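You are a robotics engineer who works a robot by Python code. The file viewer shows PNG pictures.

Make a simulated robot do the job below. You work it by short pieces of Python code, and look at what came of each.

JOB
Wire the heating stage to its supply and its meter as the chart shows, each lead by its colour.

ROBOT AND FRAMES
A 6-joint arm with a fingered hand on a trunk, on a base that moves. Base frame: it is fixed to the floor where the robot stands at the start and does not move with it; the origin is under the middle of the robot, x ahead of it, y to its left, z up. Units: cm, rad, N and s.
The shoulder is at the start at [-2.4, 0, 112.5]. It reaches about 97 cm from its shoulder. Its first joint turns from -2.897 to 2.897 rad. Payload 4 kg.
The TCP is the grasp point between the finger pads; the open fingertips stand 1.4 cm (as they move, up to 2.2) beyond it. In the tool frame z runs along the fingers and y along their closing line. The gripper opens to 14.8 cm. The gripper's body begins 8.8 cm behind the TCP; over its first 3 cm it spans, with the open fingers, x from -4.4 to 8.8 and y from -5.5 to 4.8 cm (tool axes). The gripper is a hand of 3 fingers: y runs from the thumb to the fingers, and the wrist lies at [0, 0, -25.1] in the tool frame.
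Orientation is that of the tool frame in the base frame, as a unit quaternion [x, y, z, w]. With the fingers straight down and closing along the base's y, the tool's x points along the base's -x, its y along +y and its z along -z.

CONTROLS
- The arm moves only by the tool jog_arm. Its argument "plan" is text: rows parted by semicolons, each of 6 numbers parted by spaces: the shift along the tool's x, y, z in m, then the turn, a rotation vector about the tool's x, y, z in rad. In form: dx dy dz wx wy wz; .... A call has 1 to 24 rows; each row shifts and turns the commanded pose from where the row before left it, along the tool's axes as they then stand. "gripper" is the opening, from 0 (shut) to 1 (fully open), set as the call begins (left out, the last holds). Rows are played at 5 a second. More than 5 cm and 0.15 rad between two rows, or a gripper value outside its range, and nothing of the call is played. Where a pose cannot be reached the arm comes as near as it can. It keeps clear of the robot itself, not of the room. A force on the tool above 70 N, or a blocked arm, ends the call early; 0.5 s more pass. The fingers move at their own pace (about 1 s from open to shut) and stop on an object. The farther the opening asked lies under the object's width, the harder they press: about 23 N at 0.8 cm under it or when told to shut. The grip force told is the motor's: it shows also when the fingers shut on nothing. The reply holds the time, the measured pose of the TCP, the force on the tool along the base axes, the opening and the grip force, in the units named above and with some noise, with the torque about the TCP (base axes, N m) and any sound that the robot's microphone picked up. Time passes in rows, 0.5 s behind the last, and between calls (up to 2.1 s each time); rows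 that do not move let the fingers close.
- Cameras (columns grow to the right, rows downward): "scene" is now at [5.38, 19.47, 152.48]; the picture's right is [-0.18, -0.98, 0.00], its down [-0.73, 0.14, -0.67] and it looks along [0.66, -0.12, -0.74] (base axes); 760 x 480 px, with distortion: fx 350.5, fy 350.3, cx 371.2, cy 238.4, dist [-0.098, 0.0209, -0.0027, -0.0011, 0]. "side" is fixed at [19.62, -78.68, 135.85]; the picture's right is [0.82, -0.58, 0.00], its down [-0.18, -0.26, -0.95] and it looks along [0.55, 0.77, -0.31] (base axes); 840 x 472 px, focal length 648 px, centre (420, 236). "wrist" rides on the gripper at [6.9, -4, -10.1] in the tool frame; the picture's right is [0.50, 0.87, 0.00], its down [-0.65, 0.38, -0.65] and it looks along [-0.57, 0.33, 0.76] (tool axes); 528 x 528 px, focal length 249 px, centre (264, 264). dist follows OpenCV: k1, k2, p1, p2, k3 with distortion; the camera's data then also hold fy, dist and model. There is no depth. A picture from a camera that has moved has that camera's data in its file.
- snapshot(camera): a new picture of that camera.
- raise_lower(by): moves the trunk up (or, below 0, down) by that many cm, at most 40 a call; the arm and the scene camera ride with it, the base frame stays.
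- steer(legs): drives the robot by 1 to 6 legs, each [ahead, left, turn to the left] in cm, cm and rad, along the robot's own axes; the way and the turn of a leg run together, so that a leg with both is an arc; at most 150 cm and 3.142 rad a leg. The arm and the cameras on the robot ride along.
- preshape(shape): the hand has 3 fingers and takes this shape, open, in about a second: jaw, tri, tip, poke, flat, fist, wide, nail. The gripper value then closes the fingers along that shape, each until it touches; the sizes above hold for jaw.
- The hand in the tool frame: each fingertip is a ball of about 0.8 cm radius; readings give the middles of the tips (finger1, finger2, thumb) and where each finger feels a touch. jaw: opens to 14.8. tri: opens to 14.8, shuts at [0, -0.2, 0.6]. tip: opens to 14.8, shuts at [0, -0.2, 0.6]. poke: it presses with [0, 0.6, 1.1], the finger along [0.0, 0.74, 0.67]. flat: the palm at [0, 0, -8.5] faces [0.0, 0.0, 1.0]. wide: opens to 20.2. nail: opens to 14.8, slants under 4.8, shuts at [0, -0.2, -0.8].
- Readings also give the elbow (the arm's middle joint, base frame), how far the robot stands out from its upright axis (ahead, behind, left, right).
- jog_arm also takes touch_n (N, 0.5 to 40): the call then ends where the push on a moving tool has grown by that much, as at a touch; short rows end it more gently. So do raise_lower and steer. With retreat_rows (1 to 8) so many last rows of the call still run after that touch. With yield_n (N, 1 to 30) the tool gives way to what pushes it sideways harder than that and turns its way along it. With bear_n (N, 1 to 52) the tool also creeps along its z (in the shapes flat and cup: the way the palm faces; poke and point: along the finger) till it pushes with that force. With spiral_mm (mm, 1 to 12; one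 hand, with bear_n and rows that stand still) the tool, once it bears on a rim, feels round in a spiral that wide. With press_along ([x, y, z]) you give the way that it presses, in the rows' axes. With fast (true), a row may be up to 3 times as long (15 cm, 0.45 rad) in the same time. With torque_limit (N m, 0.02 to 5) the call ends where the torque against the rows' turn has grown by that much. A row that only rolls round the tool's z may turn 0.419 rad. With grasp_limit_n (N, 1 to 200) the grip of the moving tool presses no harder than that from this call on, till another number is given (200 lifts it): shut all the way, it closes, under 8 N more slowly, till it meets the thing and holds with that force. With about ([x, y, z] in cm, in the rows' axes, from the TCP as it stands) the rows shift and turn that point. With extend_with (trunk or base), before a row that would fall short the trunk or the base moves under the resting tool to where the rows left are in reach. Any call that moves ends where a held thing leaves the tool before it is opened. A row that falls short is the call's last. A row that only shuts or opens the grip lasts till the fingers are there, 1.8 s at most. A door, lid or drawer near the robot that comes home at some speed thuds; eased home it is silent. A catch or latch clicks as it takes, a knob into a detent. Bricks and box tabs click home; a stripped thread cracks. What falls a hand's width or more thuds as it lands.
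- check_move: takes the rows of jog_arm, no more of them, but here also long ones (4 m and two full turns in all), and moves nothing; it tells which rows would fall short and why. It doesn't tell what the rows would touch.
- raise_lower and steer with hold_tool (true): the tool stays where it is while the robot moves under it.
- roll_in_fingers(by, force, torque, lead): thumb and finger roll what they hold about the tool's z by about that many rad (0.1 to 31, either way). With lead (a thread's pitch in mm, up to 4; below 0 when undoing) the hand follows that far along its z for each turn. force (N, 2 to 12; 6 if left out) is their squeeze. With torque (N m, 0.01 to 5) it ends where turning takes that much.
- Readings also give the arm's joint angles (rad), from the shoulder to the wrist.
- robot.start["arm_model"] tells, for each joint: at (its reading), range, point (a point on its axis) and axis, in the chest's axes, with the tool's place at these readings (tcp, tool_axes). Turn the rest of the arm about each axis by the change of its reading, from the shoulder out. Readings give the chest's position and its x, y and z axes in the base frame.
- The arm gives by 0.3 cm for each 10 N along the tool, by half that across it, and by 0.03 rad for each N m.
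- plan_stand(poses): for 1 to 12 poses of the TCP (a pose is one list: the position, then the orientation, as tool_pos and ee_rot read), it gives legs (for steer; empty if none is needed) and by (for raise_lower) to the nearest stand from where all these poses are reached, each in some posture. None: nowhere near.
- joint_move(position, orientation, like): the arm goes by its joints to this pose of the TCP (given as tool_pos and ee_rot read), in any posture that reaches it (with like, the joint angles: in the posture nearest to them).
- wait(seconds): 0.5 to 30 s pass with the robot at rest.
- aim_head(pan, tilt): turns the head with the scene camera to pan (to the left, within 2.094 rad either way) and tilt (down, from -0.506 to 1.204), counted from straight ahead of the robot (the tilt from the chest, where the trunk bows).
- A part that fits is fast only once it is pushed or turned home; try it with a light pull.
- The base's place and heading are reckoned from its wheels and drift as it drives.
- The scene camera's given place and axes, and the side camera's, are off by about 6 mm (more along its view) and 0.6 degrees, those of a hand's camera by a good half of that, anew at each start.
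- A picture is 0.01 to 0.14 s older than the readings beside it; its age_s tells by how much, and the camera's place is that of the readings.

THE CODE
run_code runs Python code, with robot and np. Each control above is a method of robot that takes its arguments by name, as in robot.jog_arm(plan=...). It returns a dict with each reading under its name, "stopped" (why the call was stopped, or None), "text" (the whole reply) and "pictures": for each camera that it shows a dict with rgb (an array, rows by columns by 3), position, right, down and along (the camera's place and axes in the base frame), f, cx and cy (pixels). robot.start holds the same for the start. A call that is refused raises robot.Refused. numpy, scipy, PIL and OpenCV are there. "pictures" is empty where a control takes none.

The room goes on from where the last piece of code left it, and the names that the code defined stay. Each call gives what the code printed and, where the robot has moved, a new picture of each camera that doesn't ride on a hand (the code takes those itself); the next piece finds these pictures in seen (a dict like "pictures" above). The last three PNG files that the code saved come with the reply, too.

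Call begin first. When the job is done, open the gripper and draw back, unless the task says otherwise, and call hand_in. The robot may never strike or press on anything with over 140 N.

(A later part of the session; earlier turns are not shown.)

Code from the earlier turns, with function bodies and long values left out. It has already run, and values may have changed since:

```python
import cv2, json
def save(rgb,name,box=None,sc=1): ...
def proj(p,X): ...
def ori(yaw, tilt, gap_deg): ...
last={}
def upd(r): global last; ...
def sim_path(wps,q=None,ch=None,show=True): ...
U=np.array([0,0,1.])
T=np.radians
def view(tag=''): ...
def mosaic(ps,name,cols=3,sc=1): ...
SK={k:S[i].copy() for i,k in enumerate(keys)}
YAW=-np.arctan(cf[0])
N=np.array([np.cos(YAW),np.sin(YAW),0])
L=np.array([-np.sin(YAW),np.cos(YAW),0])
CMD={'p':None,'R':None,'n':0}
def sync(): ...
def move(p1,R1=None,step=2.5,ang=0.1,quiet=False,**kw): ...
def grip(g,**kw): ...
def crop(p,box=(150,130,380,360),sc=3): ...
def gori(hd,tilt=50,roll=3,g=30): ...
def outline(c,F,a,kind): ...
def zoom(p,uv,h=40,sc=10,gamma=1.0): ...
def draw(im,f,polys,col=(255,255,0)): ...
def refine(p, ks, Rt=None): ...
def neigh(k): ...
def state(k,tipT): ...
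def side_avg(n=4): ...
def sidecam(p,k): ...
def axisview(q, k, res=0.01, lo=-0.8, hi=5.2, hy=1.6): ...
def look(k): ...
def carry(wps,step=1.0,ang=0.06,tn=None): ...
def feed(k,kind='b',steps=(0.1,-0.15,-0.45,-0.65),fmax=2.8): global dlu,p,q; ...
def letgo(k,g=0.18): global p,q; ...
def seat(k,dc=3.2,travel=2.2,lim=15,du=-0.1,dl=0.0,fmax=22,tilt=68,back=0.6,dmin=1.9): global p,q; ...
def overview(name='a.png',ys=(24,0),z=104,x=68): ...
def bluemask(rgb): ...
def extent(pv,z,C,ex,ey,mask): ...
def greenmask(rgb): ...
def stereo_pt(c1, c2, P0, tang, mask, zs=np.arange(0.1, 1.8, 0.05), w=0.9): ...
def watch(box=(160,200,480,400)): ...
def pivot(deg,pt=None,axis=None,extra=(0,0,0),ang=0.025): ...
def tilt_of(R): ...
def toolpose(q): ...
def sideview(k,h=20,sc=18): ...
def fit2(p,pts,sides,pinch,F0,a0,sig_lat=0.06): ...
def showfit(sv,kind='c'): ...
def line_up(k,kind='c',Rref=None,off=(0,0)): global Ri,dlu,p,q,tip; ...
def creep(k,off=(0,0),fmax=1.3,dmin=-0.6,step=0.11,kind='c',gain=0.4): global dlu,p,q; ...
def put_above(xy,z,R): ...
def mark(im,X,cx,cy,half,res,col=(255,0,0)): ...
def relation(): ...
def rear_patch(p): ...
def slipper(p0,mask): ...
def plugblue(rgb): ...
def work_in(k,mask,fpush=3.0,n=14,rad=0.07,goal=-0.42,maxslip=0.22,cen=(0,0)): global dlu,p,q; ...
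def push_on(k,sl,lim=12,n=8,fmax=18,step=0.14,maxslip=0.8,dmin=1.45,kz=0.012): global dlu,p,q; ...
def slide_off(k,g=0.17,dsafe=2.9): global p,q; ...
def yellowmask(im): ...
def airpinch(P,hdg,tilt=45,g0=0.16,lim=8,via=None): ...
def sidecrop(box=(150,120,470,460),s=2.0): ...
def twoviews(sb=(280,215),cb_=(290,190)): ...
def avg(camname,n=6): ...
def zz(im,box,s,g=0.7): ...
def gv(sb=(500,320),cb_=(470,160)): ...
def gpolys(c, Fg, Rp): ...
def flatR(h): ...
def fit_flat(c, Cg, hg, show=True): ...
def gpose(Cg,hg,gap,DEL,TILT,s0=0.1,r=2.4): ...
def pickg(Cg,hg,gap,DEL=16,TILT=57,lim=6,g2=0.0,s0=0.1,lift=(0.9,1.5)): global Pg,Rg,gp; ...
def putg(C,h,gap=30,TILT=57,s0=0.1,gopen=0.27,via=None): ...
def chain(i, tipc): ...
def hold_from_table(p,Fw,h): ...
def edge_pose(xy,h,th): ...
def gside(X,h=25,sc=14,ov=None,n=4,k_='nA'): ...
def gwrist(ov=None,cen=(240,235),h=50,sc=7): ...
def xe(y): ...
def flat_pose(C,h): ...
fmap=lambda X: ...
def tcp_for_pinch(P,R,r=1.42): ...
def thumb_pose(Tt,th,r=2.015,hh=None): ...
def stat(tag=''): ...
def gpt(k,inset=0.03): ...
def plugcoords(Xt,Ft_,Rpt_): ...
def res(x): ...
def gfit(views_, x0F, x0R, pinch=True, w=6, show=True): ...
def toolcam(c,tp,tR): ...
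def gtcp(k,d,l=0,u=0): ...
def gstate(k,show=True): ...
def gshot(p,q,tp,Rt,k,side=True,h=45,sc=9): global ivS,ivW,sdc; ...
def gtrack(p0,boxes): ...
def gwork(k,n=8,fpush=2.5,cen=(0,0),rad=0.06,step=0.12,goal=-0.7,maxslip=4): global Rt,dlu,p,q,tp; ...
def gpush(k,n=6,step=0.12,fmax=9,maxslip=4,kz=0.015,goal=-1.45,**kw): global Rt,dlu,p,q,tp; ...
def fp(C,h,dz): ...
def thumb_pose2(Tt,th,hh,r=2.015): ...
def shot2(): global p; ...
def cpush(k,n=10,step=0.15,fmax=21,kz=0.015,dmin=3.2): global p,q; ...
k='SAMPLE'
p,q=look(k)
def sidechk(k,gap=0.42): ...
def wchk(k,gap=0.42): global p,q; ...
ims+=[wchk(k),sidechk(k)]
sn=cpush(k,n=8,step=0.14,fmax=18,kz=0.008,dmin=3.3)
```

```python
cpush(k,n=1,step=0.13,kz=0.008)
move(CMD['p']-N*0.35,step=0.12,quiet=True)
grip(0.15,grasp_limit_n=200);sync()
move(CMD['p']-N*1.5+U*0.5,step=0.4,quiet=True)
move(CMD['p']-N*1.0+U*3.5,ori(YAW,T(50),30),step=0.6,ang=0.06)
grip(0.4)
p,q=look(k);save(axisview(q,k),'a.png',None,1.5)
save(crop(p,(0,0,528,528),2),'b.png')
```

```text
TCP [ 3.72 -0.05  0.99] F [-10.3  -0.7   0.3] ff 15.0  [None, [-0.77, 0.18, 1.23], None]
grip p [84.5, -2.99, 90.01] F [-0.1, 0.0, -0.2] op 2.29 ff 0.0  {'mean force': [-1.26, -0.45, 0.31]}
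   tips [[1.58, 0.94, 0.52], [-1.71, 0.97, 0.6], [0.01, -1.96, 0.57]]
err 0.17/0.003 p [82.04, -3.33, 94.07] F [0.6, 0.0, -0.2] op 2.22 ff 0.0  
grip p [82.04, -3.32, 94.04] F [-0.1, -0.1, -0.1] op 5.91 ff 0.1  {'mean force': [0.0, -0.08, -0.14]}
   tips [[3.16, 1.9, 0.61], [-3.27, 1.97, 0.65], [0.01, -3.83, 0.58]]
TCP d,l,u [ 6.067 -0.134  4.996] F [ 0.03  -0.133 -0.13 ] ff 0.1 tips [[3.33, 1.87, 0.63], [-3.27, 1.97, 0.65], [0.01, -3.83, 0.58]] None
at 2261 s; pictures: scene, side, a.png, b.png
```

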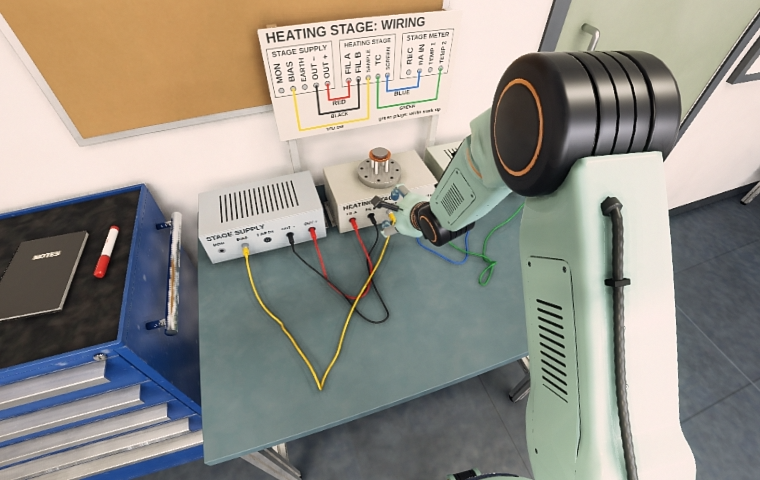

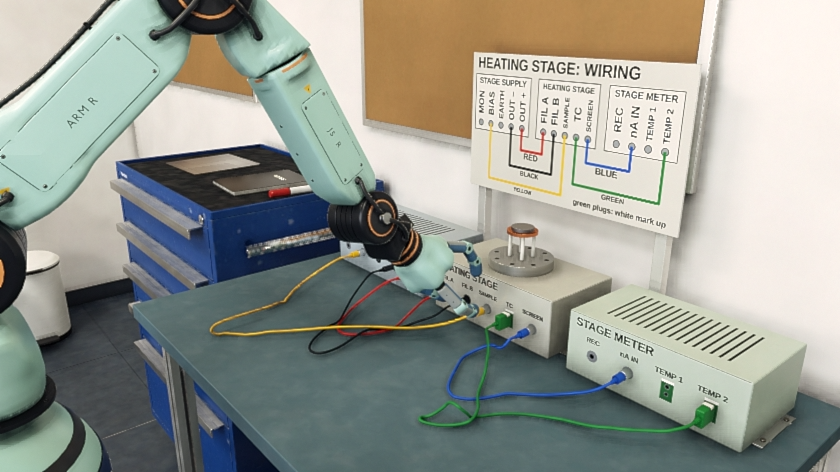

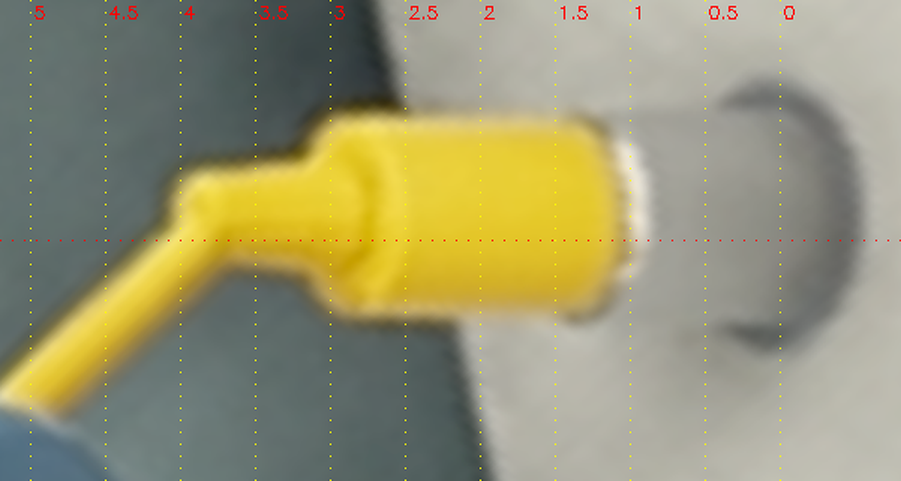

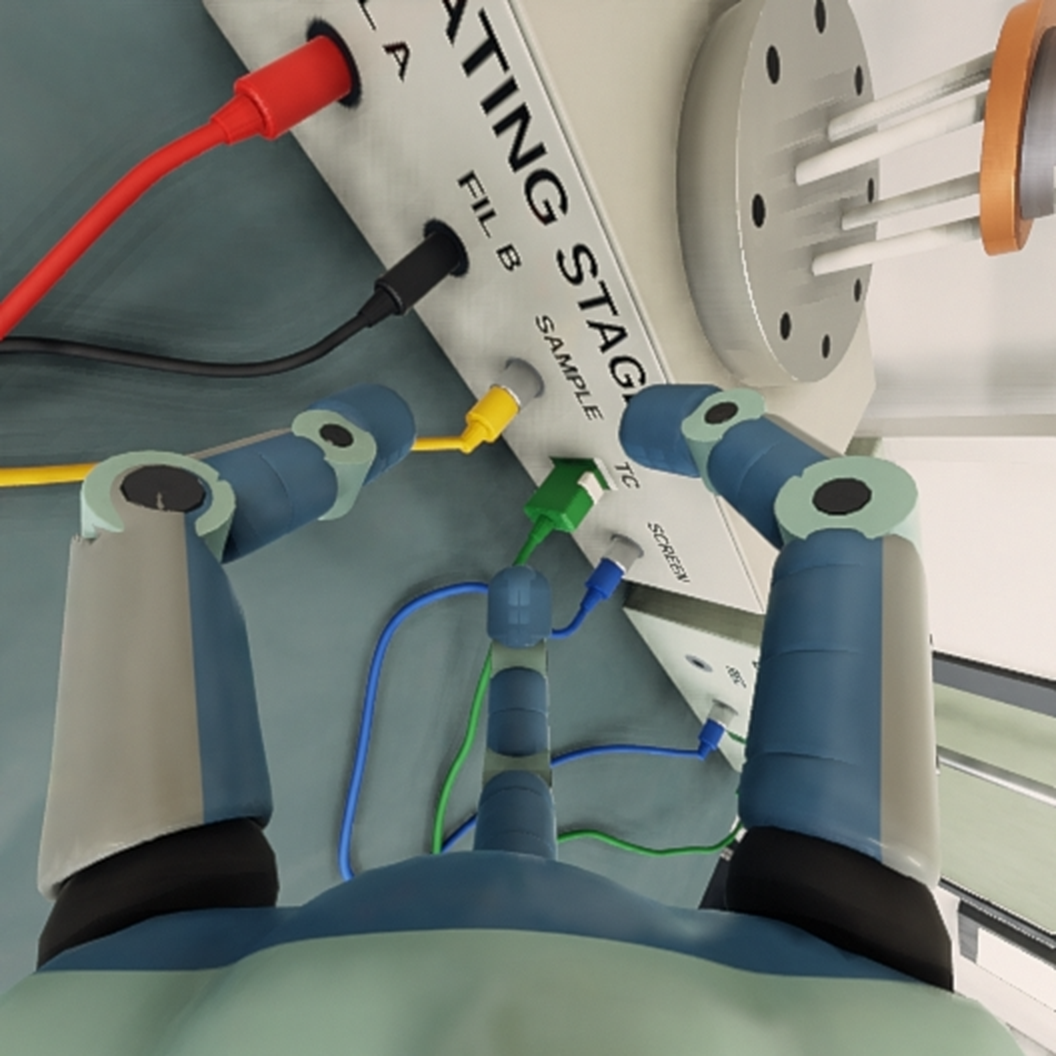

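```python
Rv=ori(YAW,T(52),30);res_={}
def inspect_(k):
    P=SK[k]-N*6.5+U*5.5
    ok,_=sim_path([(P,Rv)],show=False)
    if not ok: print('skip',k);return
    r=move(P,Rv,step=1.5,ang=0.05,quiet=True,touch_n=4)
    if r['stopped']: return
    ps=[view() for _ in range(2)];p=ps[-1];q,tp,Rt,used=refine(p,neigh(k))
    im=axisview(q,k,hy=1.7);cv2.putText(im,k,(5,330),0,0.9,(255,255,255),2);res_[k]=im
for k_ in ['TC','SCREEN','nA','T2','SAMPLE','FILB','FILA','OUT+','OUT-','BIAS']:
    if k_=='SAMPLE': move(SK['SCREEN']-N*8+U*7,Rv,step=2,quiet=True)
    inspect_(k_)
mosaic([res_[k_] for k_ in ['OUT+','FILA','OUT-','FILB'] if k_ in res_],'a.png',2)
mosaic([res_[k_] for k_ in ['BIAS','SAMPLE','SCREEN','nA','TC','T2'] if k_ in res_],'b.png',2)
```

```text
at 2314 s; pictures: scene, side, a.png, b.png
```

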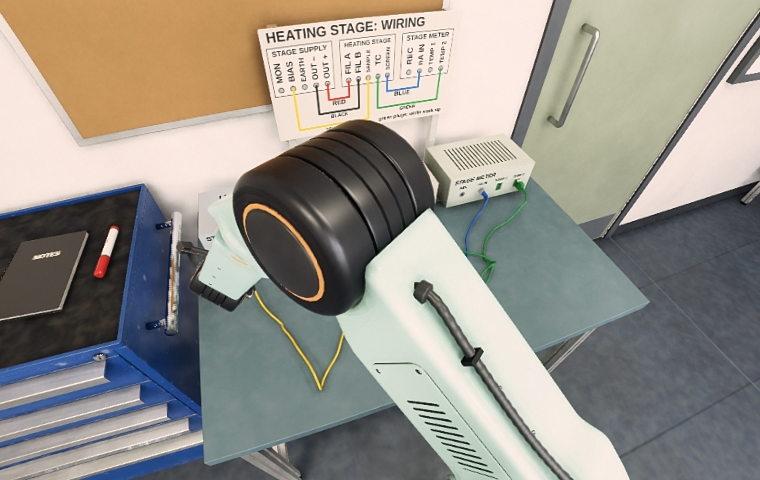

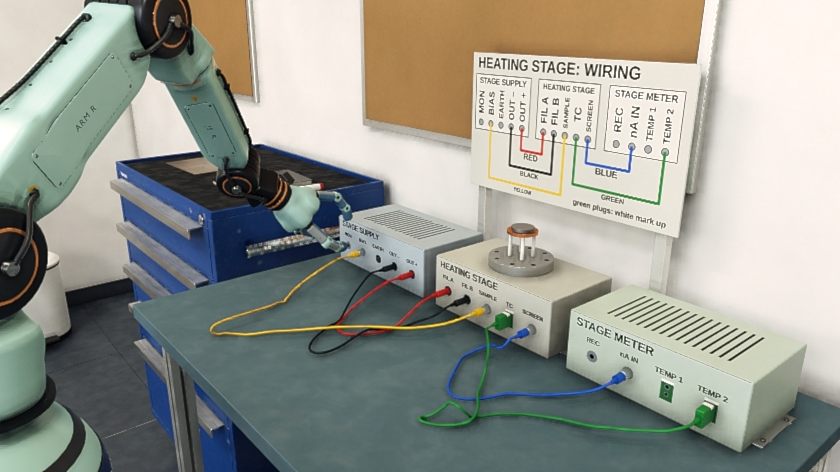

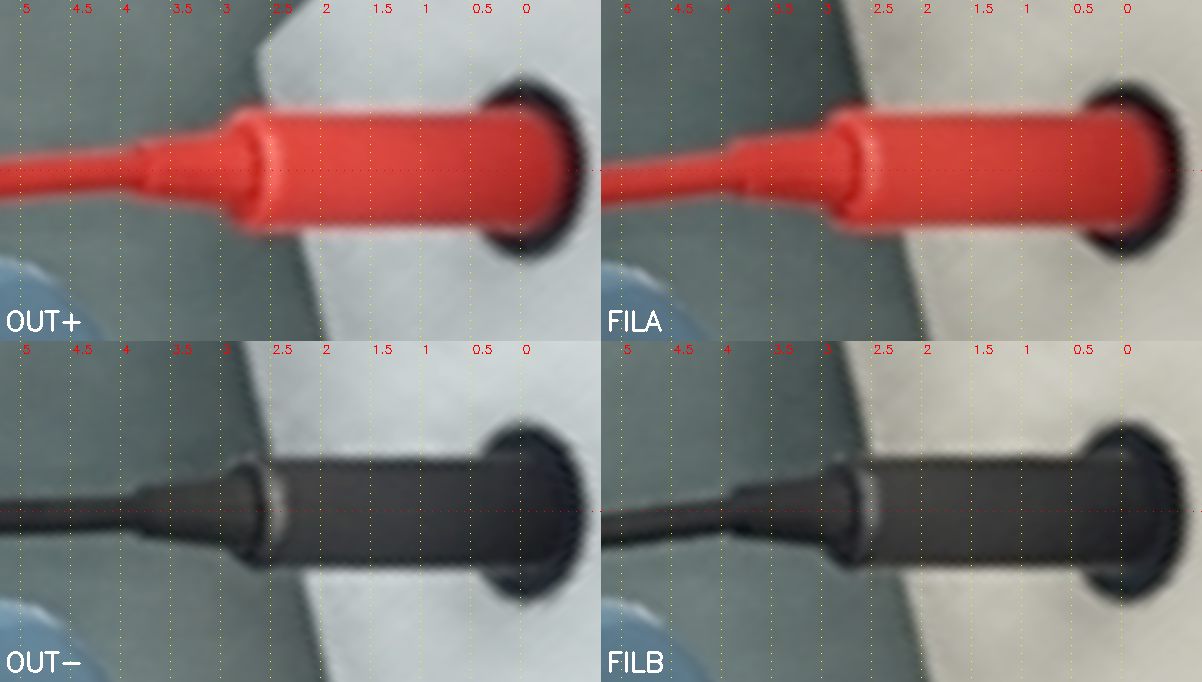

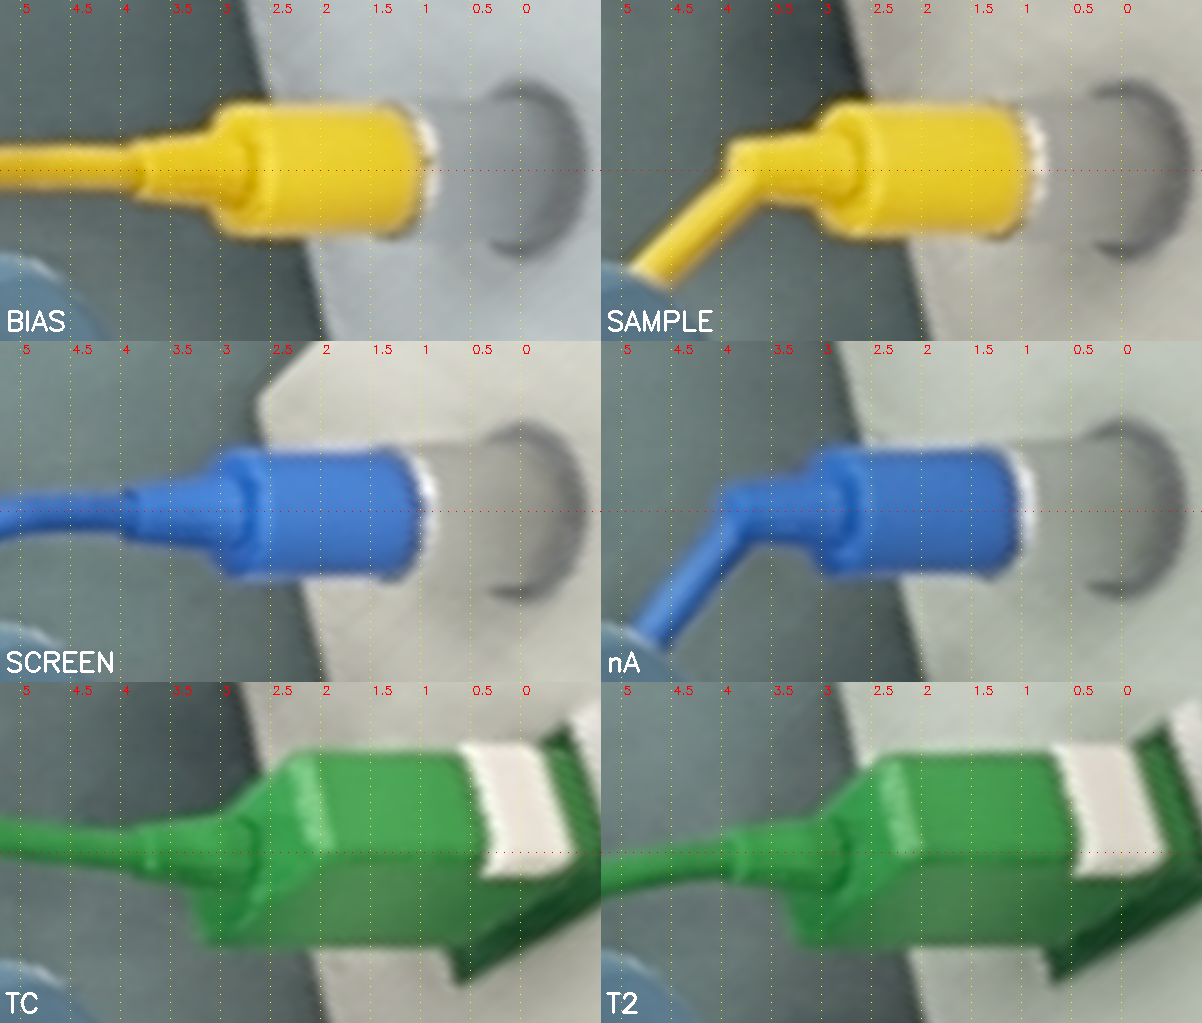

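```python
wps=[(SK['BIAS']-N*12+U*14,Rv),(np.array([74,0,105.]),gori(T(0),55,0)),(np.array([62,-42,106.]),gori(T(-15),62,0))]
ok=carry(wps,step=2.0,ang=0.08,tn=None)
grip(1.0,grasp_limit_n=200)
upd(robot.wait(seconds=5));print(last['text'])
sc=avg('scene',4)
im=sc['rgb'];save(np.vstack([cv2.resize(im[15:150,250:470],None,fx=5,fy=5,interpolation=cv2.INTER_CUBIC),cv2.resize(im[130:400,190:557],(1100,809),interpolation=cv2.INTER_CUBIC)]),'a.png')
```

```text
-> [ 73.381  33.225 103.115] q [-0.739  0.45   1.892  1.373 -0.578  0.082] min|j6| 0.55 margin 0.67 jump 0.03 e 0.0000
  -> [ 74.   0. 105.] q [ 0.     0.17   2.302 -0.    -0.423  1.048] min|j6| 0.42 margin 0.26 jump 0.08 e 0.0000
  -> [ 62. -42. 106.] q [ 1.026  0.399  2.075 -1.136 -0.811  1.727] min|j6| 0.44 margin 0.19 jump 0.06 e 0.0000
err 0.06/0.002 p [73.36, 33.19, 103.07] F [0.8, 0.2, 0.9] op 5.94 ff 0.0  
err 0.15/0.005 p [73.9, 0.1, 105.04] F [0.5, -0.9, 1.0] op 5.94 ff 0.1  
err 0.14/0.004 p [62.07, -42.08, 106.09] F [0.2, 0.0, -0.3] op 5.94 ff 0.1  
grip p [62.08, -42.04, 106.09] F [0.4, 0.3, 0.2] op 14.76 ff 0.0  {'mean force': [0.25, 0.27, -0.13]}
   tips [[7.08, 4.03, 0.55], [-7.1, 4.06, 0.57], [-0.08, -8.21, 0.61]]
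t: 2330.3
tool_pos: [62.08, -42.04, 106.09]
ee_rot: [0.851, 0.112, 0.475, 0.196]
force: [-0.8, 0.0, 0.7]
mean force: [-0.03, 0.0, 0.03]
wrist_torque: [0.05, -0.01, 0.0]
opening: 14.79
finger_force: 0.1
shape: jaw
fingertips: [[7.08, 4.03, 0.55], [-7.1, 4.06, 0.57], [-0.08, -8.21, 0.61]]
joint angles: [1.023, 0.396, 0.0, 2.073, -1.14, -0.805, 1.735]
elbow: [30.96, -15.46, 143.8]
trunk travel left (down, up): [-27.5, 4.2]
robot x, y, heading: [20.08, -0.1, 0.0]
stands out: [47.3, 27.8, 35.1, 49.9]
chest position: [14.74, 0.01, 112.94]
chest axes: [[0.9912, 0.0001, -0.1326], [-0.0001, 1.0, 0.0], [0.1326, 0.0, 0.9912]]
head pan, tilt: [-0.251, 0.85]
at 2330 s; pictures: scene, side, a.png
```

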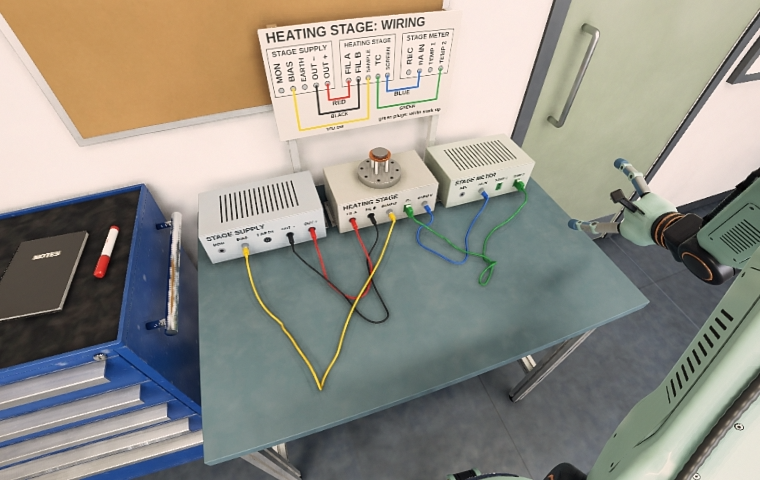

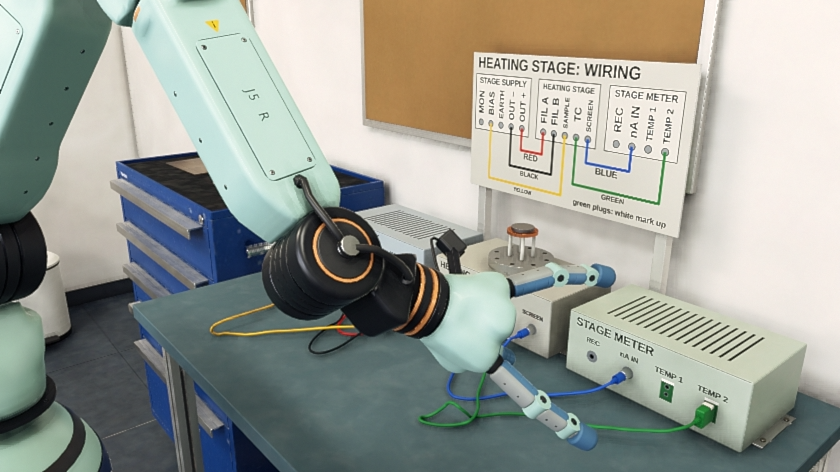

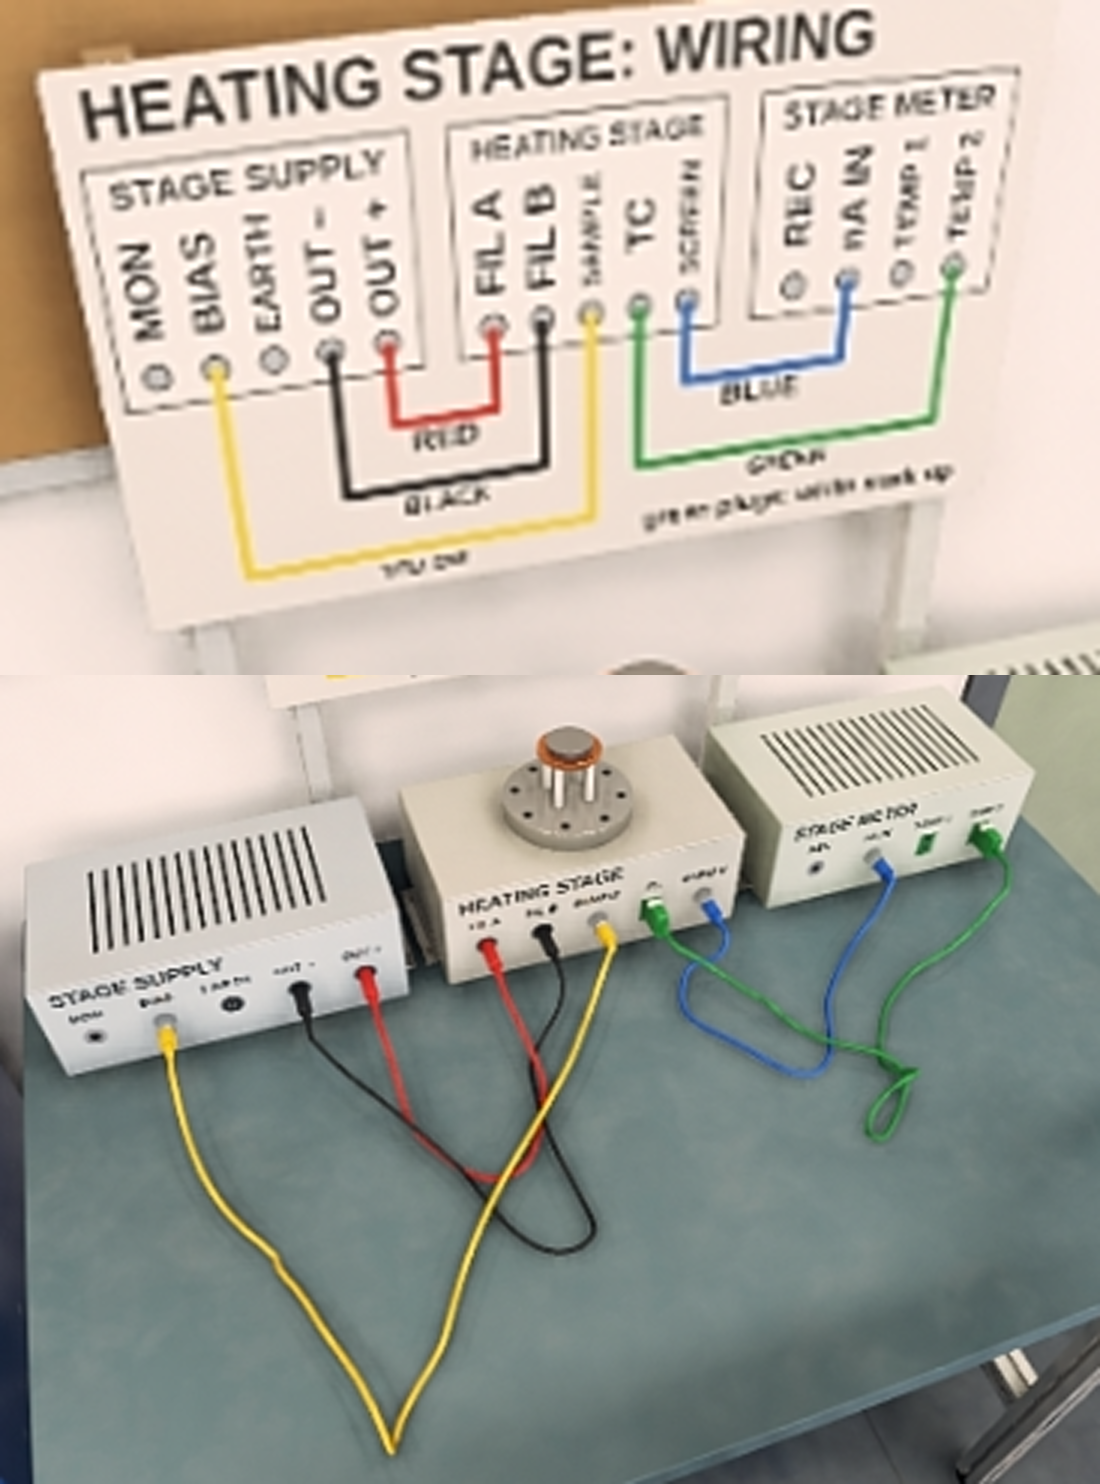

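Request:
hand_in()

```text
Handed in.
```

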